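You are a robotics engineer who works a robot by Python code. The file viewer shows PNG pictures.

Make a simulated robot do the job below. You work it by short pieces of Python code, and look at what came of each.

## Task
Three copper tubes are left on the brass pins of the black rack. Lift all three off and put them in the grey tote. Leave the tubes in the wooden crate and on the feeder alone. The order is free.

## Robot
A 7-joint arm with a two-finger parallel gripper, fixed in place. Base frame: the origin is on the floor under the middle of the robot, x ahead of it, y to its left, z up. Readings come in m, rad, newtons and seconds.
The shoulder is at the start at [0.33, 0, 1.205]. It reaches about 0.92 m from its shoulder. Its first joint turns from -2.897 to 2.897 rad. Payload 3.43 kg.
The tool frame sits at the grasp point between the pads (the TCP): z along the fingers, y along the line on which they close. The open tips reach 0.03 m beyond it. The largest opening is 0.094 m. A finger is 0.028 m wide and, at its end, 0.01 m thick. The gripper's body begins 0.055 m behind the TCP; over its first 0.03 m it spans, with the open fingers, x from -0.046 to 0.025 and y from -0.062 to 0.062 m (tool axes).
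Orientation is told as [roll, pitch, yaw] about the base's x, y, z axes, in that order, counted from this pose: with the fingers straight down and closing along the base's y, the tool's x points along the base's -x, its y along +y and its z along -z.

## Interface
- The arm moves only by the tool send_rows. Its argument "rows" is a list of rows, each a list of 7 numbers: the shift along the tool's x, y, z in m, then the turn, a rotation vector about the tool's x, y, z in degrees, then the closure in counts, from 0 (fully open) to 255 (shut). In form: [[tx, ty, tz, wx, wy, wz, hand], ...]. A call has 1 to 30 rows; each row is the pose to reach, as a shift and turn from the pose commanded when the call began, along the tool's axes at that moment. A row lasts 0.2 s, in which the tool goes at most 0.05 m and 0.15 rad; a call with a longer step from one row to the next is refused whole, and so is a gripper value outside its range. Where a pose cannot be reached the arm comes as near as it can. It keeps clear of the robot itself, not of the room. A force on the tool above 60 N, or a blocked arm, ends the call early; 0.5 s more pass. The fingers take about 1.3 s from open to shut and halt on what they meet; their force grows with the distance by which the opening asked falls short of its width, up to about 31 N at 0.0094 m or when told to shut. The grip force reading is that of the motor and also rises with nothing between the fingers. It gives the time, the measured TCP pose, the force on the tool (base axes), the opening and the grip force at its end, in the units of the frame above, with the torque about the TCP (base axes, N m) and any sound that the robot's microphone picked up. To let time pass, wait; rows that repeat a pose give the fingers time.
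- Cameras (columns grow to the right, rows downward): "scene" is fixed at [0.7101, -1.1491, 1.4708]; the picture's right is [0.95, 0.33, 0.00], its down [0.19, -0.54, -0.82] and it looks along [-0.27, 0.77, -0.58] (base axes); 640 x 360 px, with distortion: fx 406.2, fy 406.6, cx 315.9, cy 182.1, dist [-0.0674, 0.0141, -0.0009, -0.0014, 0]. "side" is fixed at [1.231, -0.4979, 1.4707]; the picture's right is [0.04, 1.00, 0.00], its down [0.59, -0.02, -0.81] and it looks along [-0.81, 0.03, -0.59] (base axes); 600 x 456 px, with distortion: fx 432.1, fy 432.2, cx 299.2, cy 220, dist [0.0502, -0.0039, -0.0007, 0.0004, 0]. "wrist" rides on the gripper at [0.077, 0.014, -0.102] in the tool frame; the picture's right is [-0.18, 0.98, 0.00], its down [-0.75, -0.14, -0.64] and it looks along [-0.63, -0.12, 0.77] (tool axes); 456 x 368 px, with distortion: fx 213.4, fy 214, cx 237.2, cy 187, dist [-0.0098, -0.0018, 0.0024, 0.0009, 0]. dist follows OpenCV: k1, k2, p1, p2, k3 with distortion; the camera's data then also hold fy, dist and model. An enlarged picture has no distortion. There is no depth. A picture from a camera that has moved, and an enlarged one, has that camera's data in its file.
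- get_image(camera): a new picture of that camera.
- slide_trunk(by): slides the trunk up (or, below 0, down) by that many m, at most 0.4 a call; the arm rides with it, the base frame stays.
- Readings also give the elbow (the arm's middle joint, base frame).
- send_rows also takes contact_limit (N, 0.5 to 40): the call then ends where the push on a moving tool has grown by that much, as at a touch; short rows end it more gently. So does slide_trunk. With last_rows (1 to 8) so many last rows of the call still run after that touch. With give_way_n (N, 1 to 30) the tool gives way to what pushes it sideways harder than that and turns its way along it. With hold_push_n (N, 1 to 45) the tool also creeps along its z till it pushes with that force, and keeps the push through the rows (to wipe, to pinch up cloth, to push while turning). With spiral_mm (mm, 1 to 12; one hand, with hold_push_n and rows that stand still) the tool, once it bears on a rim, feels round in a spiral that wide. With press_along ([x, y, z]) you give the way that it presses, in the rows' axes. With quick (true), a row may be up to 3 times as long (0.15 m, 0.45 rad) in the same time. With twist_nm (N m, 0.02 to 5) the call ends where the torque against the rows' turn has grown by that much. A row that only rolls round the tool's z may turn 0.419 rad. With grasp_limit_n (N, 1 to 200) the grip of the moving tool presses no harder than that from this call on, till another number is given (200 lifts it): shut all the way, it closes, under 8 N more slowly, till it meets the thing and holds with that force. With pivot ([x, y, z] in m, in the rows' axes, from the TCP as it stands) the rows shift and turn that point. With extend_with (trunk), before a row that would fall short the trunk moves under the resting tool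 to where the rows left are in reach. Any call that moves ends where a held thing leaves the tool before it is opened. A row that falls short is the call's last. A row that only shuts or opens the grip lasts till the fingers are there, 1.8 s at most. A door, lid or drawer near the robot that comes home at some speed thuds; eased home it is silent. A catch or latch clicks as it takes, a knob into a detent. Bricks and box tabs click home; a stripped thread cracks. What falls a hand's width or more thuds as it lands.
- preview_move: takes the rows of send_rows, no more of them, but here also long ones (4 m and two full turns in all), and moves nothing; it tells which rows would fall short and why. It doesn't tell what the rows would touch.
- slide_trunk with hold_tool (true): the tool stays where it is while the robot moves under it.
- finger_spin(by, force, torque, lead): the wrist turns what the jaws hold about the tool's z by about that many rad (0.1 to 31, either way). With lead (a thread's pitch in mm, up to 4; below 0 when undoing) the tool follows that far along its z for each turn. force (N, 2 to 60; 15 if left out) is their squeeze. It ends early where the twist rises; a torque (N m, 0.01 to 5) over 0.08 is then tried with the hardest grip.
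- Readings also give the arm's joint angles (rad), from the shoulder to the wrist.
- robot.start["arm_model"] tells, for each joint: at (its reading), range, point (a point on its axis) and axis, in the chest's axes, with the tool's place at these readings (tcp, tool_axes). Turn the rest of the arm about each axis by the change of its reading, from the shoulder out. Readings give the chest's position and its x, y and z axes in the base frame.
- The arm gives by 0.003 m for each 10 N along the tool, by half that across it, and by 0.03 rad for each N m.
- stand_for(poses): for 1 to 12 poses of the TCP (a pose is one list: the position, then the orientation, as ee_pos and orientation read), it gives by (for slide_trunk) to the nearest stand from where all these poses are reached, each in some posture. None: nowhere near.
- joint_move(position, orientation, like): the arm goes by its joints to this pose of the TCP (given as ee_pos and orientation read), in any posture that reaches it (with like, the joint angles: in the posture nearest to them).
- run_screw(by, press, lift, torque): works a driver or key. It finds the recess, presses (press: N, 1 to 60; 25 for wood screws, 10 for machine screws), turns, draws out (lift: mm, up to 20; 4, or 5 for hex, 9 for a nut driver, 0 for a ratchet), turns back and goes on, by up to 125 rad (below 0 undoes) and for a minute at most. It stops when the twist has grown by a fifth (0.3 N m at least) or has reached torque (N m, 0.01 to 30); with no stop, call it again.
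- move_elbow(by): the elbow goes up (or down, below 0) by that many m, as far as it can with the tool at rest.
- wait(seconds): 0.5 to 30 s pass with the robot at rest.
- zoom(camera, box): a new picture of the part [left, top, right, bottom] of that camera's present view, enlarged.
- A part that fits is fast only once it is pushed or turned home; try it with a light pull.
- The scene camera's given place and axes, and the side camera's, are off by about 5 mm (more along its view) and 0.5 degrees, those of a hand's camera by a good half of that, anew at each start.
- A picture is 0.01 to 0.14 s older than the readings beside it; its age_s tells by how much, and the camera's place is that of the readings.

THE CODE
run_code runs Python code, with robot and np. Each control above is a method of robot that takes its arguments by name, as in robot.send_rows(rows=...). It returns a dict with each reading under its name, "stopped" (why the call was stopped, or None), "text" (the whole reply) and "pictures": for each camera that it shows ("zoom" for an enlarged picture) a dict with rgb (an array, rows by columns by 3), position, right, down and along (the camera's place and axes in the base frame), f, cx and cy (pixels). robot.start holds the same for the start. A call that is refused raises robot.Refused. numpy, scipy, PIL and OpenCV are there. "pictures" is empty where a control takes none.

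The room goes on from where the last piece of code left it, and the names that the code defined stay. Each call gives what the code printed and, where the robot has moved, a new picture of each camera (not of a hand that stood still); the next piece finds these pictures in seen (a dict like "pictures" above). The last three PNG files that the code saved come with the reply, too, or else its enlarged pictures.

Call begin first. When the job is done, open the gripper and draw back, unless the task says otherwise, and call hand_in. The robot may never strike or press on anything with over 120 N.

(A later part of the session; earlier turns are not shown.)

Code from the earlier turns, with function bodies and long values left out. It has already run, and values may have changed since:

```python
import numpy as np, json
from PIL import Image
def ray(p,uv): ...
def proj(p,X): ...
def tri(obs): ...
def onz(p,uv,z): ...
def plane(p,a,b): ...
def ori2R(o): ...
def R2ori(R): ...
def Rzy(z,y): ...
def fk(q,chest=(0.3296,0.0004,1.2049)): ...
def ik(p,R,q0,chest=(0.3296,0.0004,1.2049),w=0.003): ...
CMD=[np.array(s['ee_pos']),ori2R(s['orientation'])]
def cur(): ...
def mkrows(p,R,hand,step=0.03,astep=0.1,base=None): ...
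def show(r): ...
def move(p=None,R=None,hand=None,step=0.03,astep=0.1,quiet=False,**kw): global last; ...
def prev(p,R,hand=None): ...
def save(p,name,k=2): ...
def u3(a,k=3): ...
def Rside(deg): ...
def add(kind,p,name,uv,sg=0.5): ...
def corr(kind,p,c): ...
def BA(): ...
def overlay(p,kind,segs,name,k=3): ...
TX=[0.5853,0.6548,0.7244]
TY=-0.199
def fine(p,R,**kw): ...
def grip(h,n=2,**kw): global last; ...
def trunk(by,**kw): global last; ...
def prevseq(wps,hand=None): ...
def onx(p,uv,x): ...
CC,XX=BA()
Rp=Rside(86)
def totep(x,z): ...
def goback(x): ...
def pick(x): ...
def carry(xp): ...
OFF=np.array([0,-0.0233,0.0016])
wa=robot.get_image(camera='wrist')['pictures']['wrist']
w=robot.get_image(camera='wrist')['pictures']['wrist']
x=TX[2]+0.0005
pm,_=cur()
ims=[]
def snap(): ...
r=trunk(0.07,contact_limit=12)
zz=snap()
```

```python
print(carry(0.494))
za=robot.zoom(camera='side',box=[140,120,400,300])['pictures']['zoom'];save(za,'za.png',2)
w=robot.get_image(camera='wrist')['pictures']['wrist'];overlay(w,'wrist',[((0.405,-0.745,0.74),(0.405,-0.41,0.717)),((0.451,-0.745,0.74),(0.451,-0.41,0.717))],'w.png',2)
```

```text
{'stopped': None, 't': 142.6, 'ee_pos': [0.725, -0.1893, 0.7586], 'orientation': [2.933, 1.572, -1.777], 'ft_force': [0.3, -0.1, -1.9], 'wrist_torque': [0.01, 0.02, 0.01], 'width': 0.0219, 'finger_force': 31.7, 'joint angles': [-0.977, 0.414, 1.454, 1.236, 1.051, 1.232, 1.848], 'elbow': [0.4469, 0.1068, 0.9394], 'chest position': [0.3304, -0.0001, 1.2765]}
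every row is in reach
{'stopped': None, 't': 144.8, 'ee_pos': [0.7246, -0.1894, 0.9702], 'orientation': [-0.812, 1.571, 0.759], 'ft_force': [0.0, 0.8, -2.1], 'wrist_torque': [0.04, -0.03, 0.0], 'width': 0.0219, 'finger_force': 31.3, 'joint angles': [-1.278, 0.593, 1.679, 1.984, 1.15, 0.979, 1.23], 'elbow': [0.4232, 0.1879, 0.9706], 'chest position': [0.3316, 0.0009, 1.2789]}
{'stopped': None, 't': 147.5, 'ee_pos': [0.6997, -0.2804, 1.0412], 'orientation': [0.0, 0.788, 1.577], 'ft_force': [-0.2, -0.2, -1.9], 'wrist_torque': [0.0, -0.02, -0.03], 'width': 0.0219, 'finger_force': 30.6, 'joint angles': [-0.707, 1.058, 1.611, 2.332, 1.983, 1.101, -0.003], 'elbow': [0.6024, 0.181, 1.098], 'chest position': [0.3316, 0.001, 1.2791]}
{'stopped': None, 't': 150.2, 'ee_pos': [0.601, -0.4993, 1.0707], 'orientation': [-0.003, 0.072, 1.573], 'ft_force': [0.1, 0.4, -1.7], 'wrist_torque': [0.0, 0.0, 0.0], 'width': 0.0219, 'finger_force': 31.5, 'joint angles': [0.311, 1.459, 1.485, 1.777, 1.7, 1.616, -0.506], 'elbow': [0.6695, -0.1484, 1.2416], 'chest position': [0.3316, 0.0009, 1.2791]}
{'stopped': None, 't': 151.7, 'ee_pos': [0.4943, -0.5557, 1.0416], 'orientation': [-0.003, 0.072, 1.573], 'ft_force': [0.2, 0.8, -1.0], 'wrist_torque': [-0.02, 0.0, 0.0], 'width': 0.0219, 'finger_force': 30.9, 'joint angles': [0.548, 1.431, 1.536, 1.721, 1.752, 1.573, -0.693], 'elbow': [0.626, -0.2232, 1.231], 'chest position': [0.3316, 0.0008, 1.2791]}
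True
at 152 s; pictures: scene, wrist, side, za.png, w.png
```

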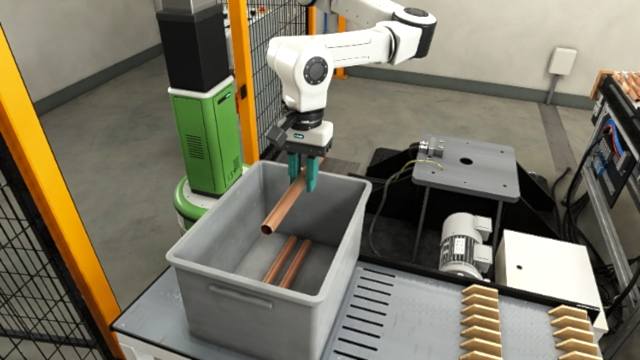

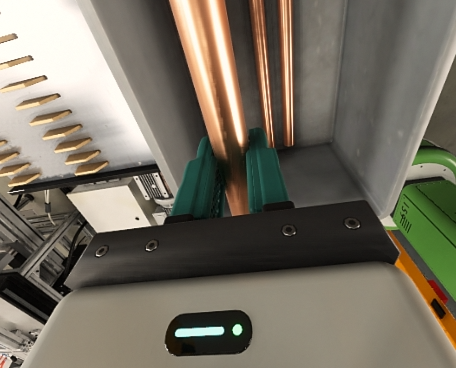

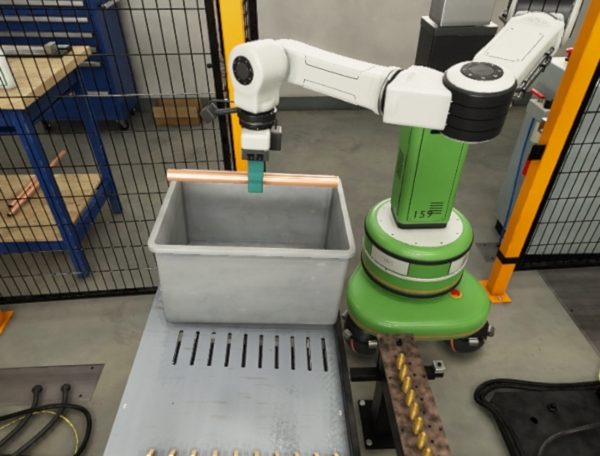

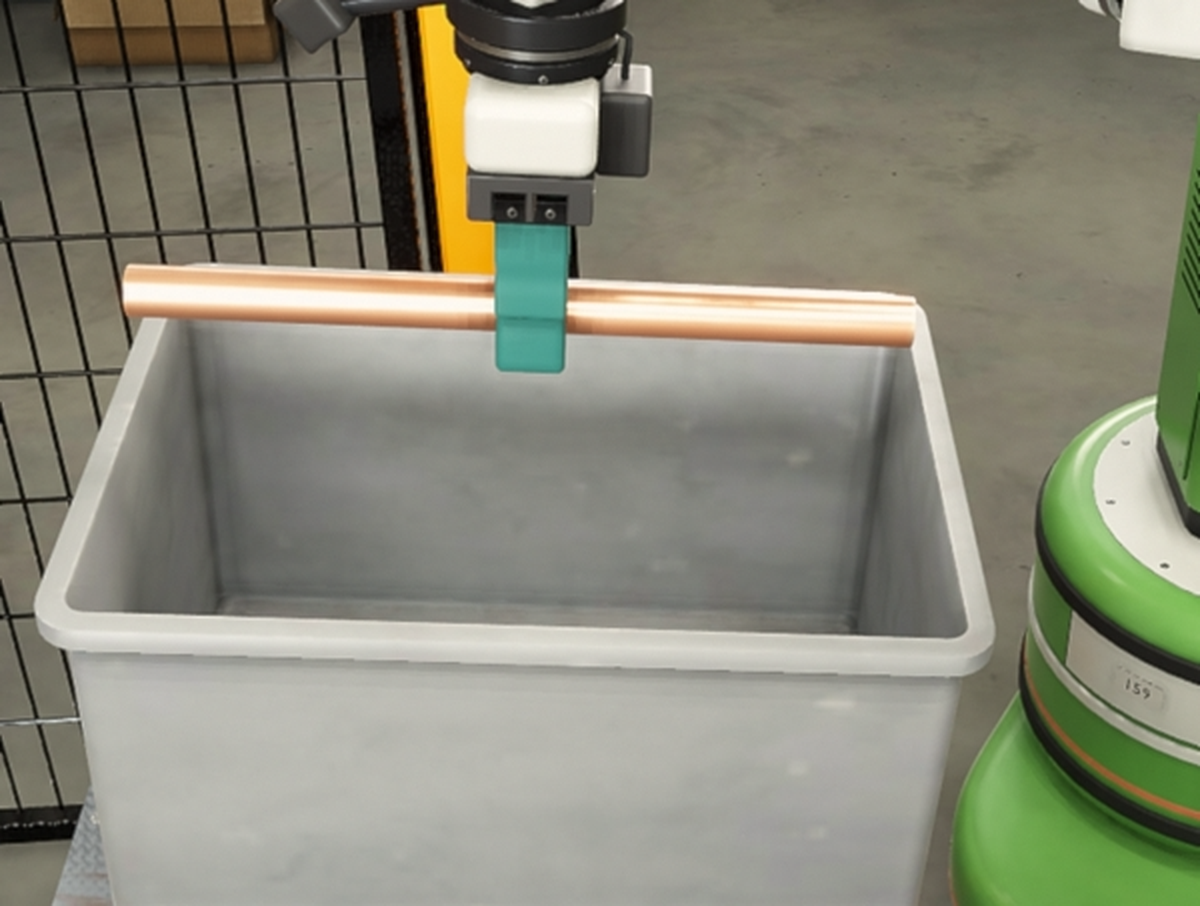

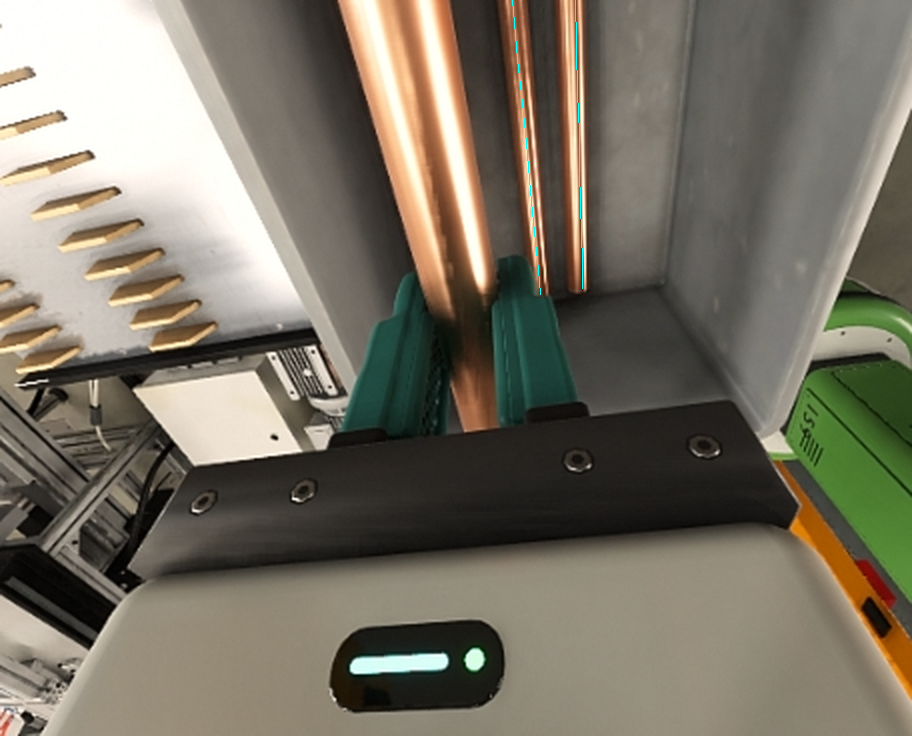

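```python
zq=corr('side',za,CC['side']);pm,Rm=cur();es=[]
for uv in ((124,291),(915,322)):
    X=onx(zq,u3(uv,2),pm[0]);es.append(Rm.T@(X-pm));print(X,es[-1])
c=(es[0][0]+es[1][0])/2;OFF=np.array([0,c,-0.07*c]);print(OFF)
trunk(-0.02)
xp=0.497
t=prevseq([(totep(xp,1.0)+OFF,Rp),(totep(xp,0.746)+OFF,Rp)]);print(t)
if t.startswith('every') and abs(c)<0.01:
    move(totep(xp,1.0)+OFF,Rp,step=0.01)
    r=move(totep(xp,0.87)+OFF,Rp,step=0.02,contact_limit=4)
    if not r['stopped']: r=move(totep(xp,0.79)+OFF,Rp,step=0.015,contact_limit=4)
zb=robot.zoom(camera='scene',box=[150,80,420,320])['pictures']['zoom'];save(zb,'zb.png',2)
```

```text
[ 0.4943 -0.7263  1.0396] [0.17   0.0004 0.0143]
[ 0.4943 -0.3952  1.0184] [-0.1617 -0.0003  0.0116]
[ 0.      0.0041 -0.0003]
{'stopped': None, 't': 152.7, 'ee_pos': [0.494, -0.5557, 1.0222], 'orientation': [-0.003, 0.072, 1.573], 'ft_force': [0.1, 0.7, -2.1], 'wrist_torque': [0.01, -0.01, 0.02], 'width': 0.0219, 'finger_force': 30.6, 'joint angles': [0.546, 1.424, 1.527, 1.721, 1.758, 1.581, -0.689], 'elbow': [0.625, -0.224, 1.2047], 'chest position': [0.3298, -0.0002, 1.2587]}
every row is in reach
{'stopped': None, 't': 153.6, 'ee_pos': [0.4978, -0.5573, 0.9968], 'orientation': [0.001, 0.062, 1.574], 'ft_force': [0.5, -0.1, -1.1], 'wrist_torque': [0.02, -0.02, -0.01], 'width': 0.0219, 'finger_force': 31.0, 'joint angles': [0.548, 1.396, 1.557, 1.696, 1.782, 1.555, -0.672], 'elbow': [0.6214, -0.2236, 1.1961], 'chest position': [0.3298, -0.0002, 1.2587]}
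{'stopped': None, 't': 159.2, 'ee_pos': [0.4965, -0.5656, 0.8682], 'orientation': [0.0, 0.062, 1.572], 'ft_force': [0.4, 0.4, -2.6], 'wrist_torque': [0.04, -0.01, 0.01], 'width': 0.0219, 'finger_force': 31.7, 'joint angles': [0.6, 1.234, 1.712, 1.52, 1.939, 1.368, -0.607], 'elbow': [0.5974, -0.2286, 1.133], 'chest position': [0.3297, -0.0002, 1.2587]}
{'stopped': None, 't': 162.8, 'ee_pos': [0.4968, -0.5698, 0.7857], 'orientation': [0.001, 0.065, 1.573], 'ft_force': [-0.5, 0.2, -1.1], 'wrist_torque': [-0.01, -0.02, -0.02], 'width': 0.0219, 'finger_force': 31.2, 'joint angles': [0.67, 1.133, 1.773, 1.326, 1.997, 1.232, -0.541], 'elbow': [0.5693, -0.234, 1.0955], 'chest position': [0.3297, -0.0002, 1.2587]}
at 163 s; pictures: scene, wrist, side, zb.png
```

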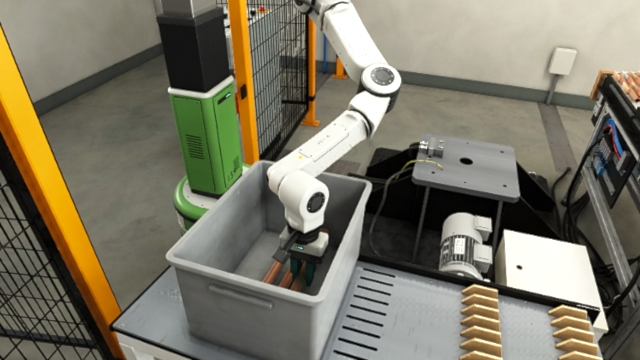

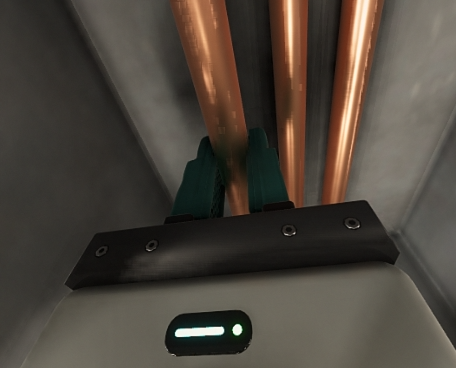

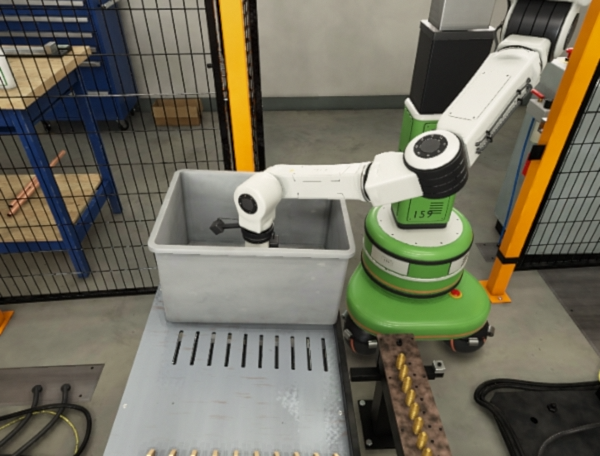

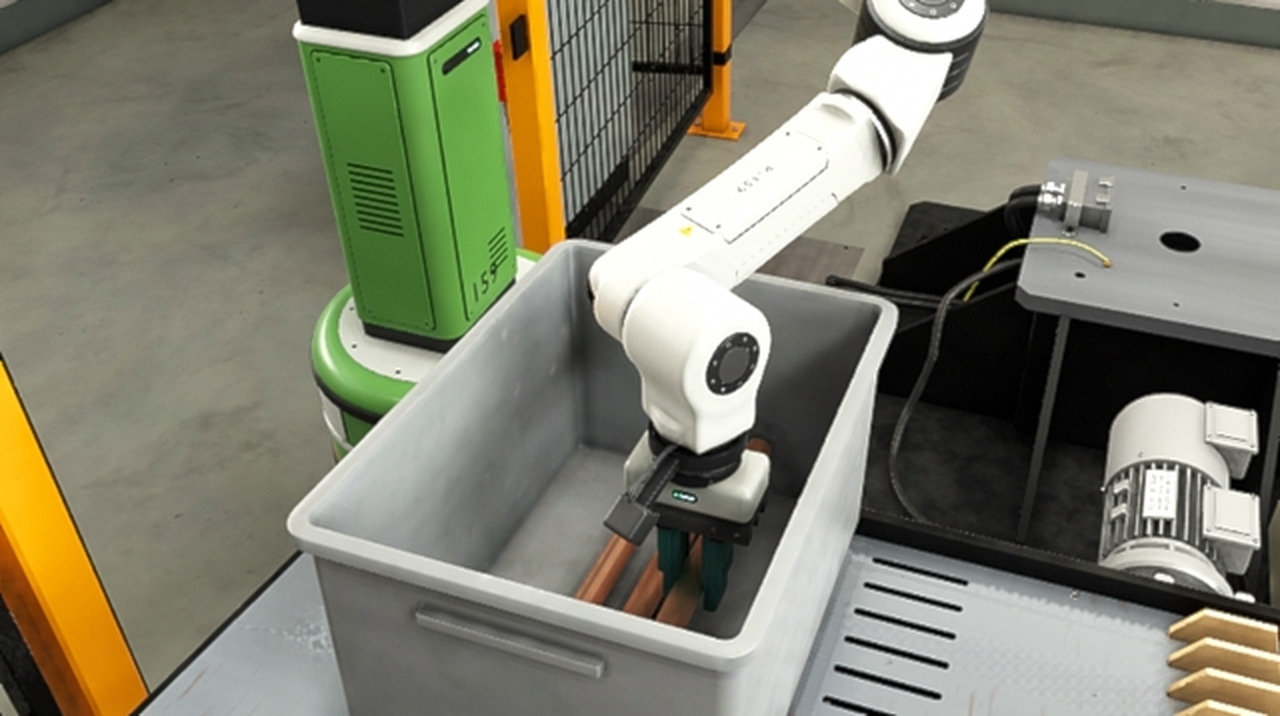

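```python
r=move(totep(xp,0.746)+OFF,Rp,step=0.003,contact_limit=3)
if r['ee_pos'][2]<0.754:
    move(CMD[0]+[0,0,0.001],CMD[1],quiet=True)
    r=grip(172,5)
    move(totep(xp,0.79)+OFF,Rp,step=0.01)
    move(totep(0.48,1.03)+OFF,Rp,step=0.03)
```

```text
OFF/STOP 0.0033577917545614465 0.005359655825635331 t: 166.4
ee_pos: [0.4952, -0.5729, 0.7485]
orientation: [0.001, 0.065, 1.573]
ft_force: [-0.7, -1.0, -1.7]
wrist_torque: [0.02, 0.0, 0.01]
width: 0.0219
finger_force: 30.7
joint angles: [0.726, 1.086, 1.787, 1.201, 2.005, 1.161, -0.497]
elbow: [0.5466, -0.2399, 1.0785]
joints allow a turn about the tool's z of: [3.491, -2.793]
trunk travel left (down, up): [-0.454, 0.156]
chest position: [0.3297, -0.0002, 1.2587]
chest axes: [[1.0, 0.0, -0.0002], [0.0, 1.0, 0.0001], [0.0002, -0.0001, 1.0]]
stopped in row 15: the force on the tool changed by as much as was asked; the commanded pose now lies on the row's line, as far along as the tool got
{'stopped': None, 't': 168.6, 'ee_pos': [0.4957, -0.5729, 0.7506], 'orientation': [0.002, 0.065, 1.573], 'ft_force': [-0.6, -0.2, 0.2], 'wrist_torque': [-0.02, -0.01, 0.0], 'width': 0.0304, 'finger_force': 0.0, 'joint angles': [0.726, 1.087, 1.785, 1.201, 2.002, 1.162, -0.496], 'elbow': [0.549, -0.2418, 1.0806], 'chest position': [0.3297, -0.0001, 1.2588]}
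{'stopped': None, 't': 170.0, 'ee_pos': [0.4974, -0.5689, 0.7892], 'orientation': [-0.002, 0.074, 1.572], 'ft_force': [0.3, 0.0, 0.2], 'wrist_torque': [0.0, -0.02, 0.0], 'width': 0.0304, 'finger_force': 0.1, 'joint angles': [0.658, 1.138, 1.777, 1.346, 2.005, 1.23, -0.55], 'elbow': [0.5722, -0.2332, 1.096], 'chest position': [0.3297, -0.0001, 1.2588]}
{'stopped': None, 't': 172.1, 'ee_pos': [0.4819, -0.5503, 1.0302], 'orientation': [-0.002, 0.074, 1.572], 'ft_force': [-0.4, 0.1, 0.6], 'wrist_torque': [0.0, 0.01, -0.02], 'width': 0.0304, 'finger_force': 0.0, 'joint angles': [0.546, 1.456, 1.538, 1.766, 1.73, 1.573, -0.737], 'elbow': [0.6278, -0.2257, 1.2167], 'chest position': [0.3297, -0.0002, 1.2587]}
at 172 s; pictures: scene, wrist, side
```

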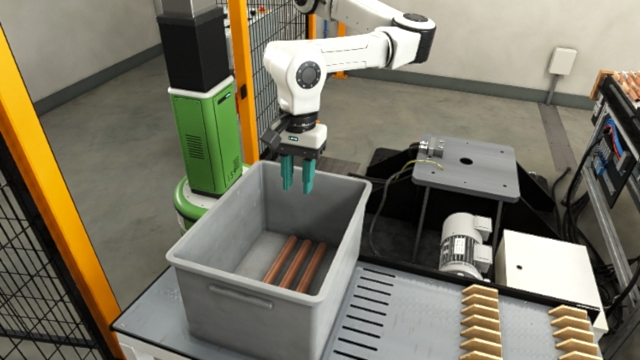

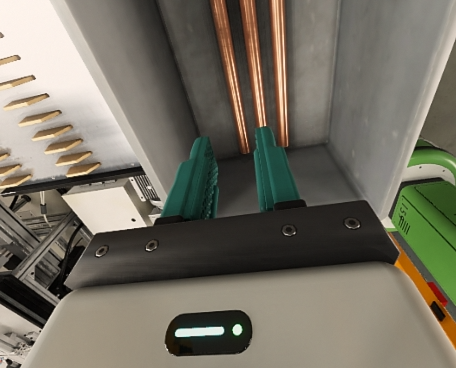

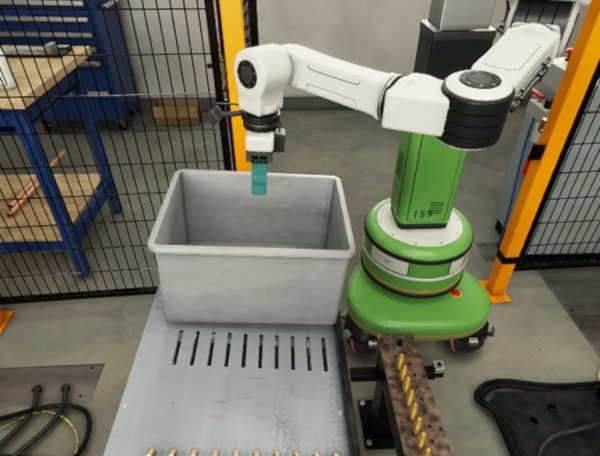

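```python
t=prevseq([([0.47,-0.55,1.20],Rside(60))],0);print(t)
if t.startswith('every'): move([0.47,-0.55,1.20],Rside(60),hand=0)
last=robot.wait(seconds=2);show(last)
w=robot.get_image(camera='wrist')['pictures']['wrist'];save(w,'w.png',2)
z=robot.zoom(camera='side',box=[340,320,500,456])['pictures']['zoom'];save(z,'z1.png',1)
```

```text
every row is in reach
{'stopped': None, 't': 173.8, 'ee_pos': [0.4735, -0.5477, 1.2011], 'orientation': [0.001, 0.528, 1.568], 'ft_force': [0.2, 0.1, -0.2], 'wrist_torque': [0.02, 0.01, 0.0], 'width': 0.0939, 'finger_force': 0.0, 'joint angles': [0.396, 1.539, 1.292, 2.07, 1.871, 1.492, -0.866], 'elbow': [0.6591, -0.1771, 1.2645], 'chest position': [0.3311, 0.0006, 1.2675]}
{'stopped': None, 't': 175.8, 'ee_pos': [0.4732, -0.5479, 1.2014], 'orientation': [0.001, 0.528, 1.568], 'ft_force': [-0.2, -0.2, -0.2], 'wrist_torque': [0.05, -0.01, 0.02], 'width': 0.0939, 'finger_force': 0.0, 'joint angles': [0.398, 1.539, 1.292, 2.068, 1.869, 1.492, -0.866], 'elbow': [0.6591, -0.1771, 1.2645], 'chest position': [0.331, 0.0006, 1.2675]}
at 176 s; pictures: scene, wrist, side, w.png, z1.png
```

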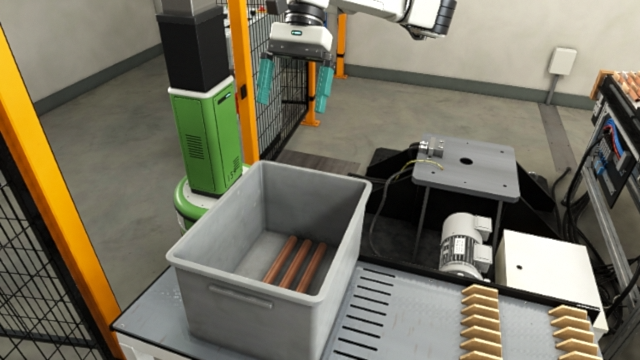

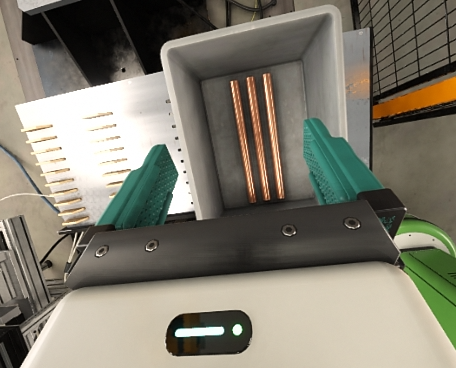

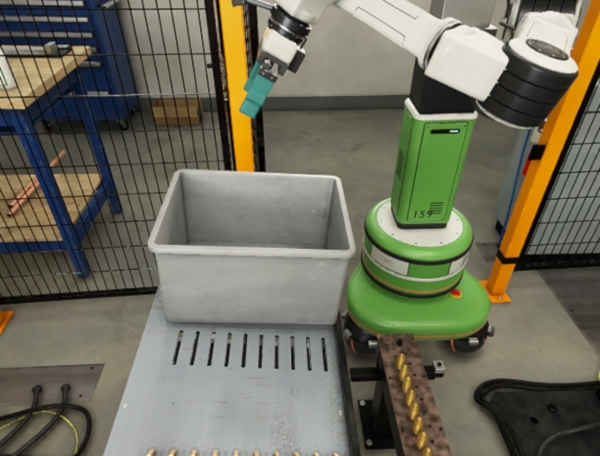

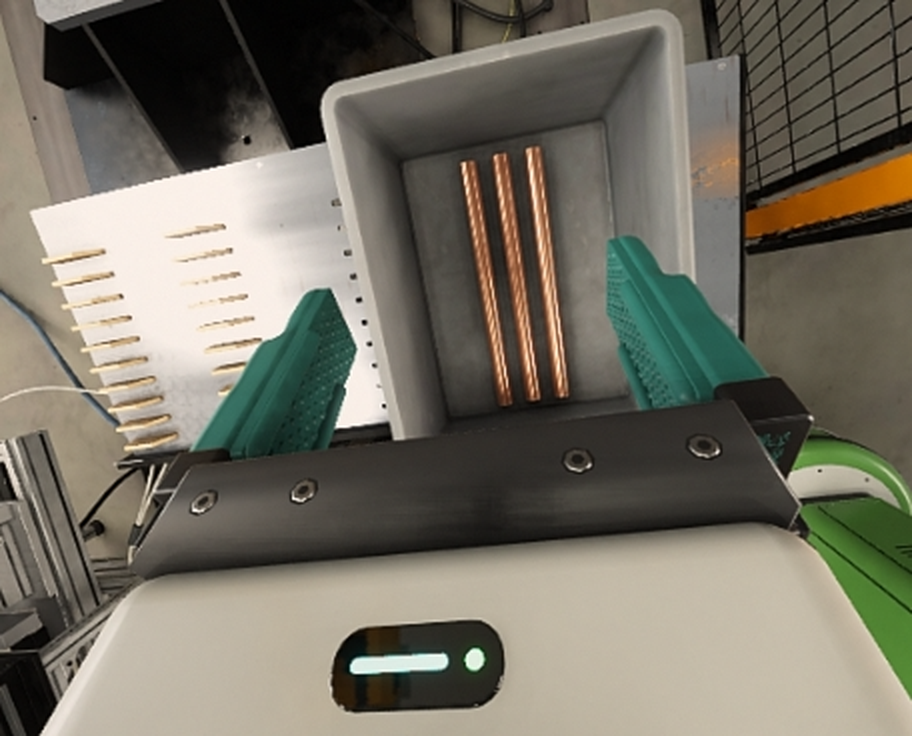

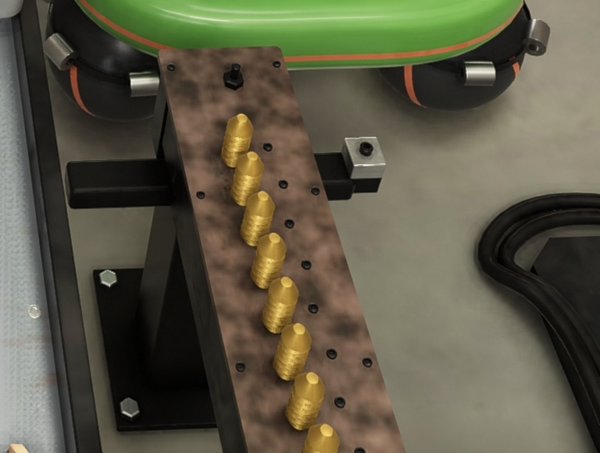

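Request:
hand_in()

```text
Handed in.
```

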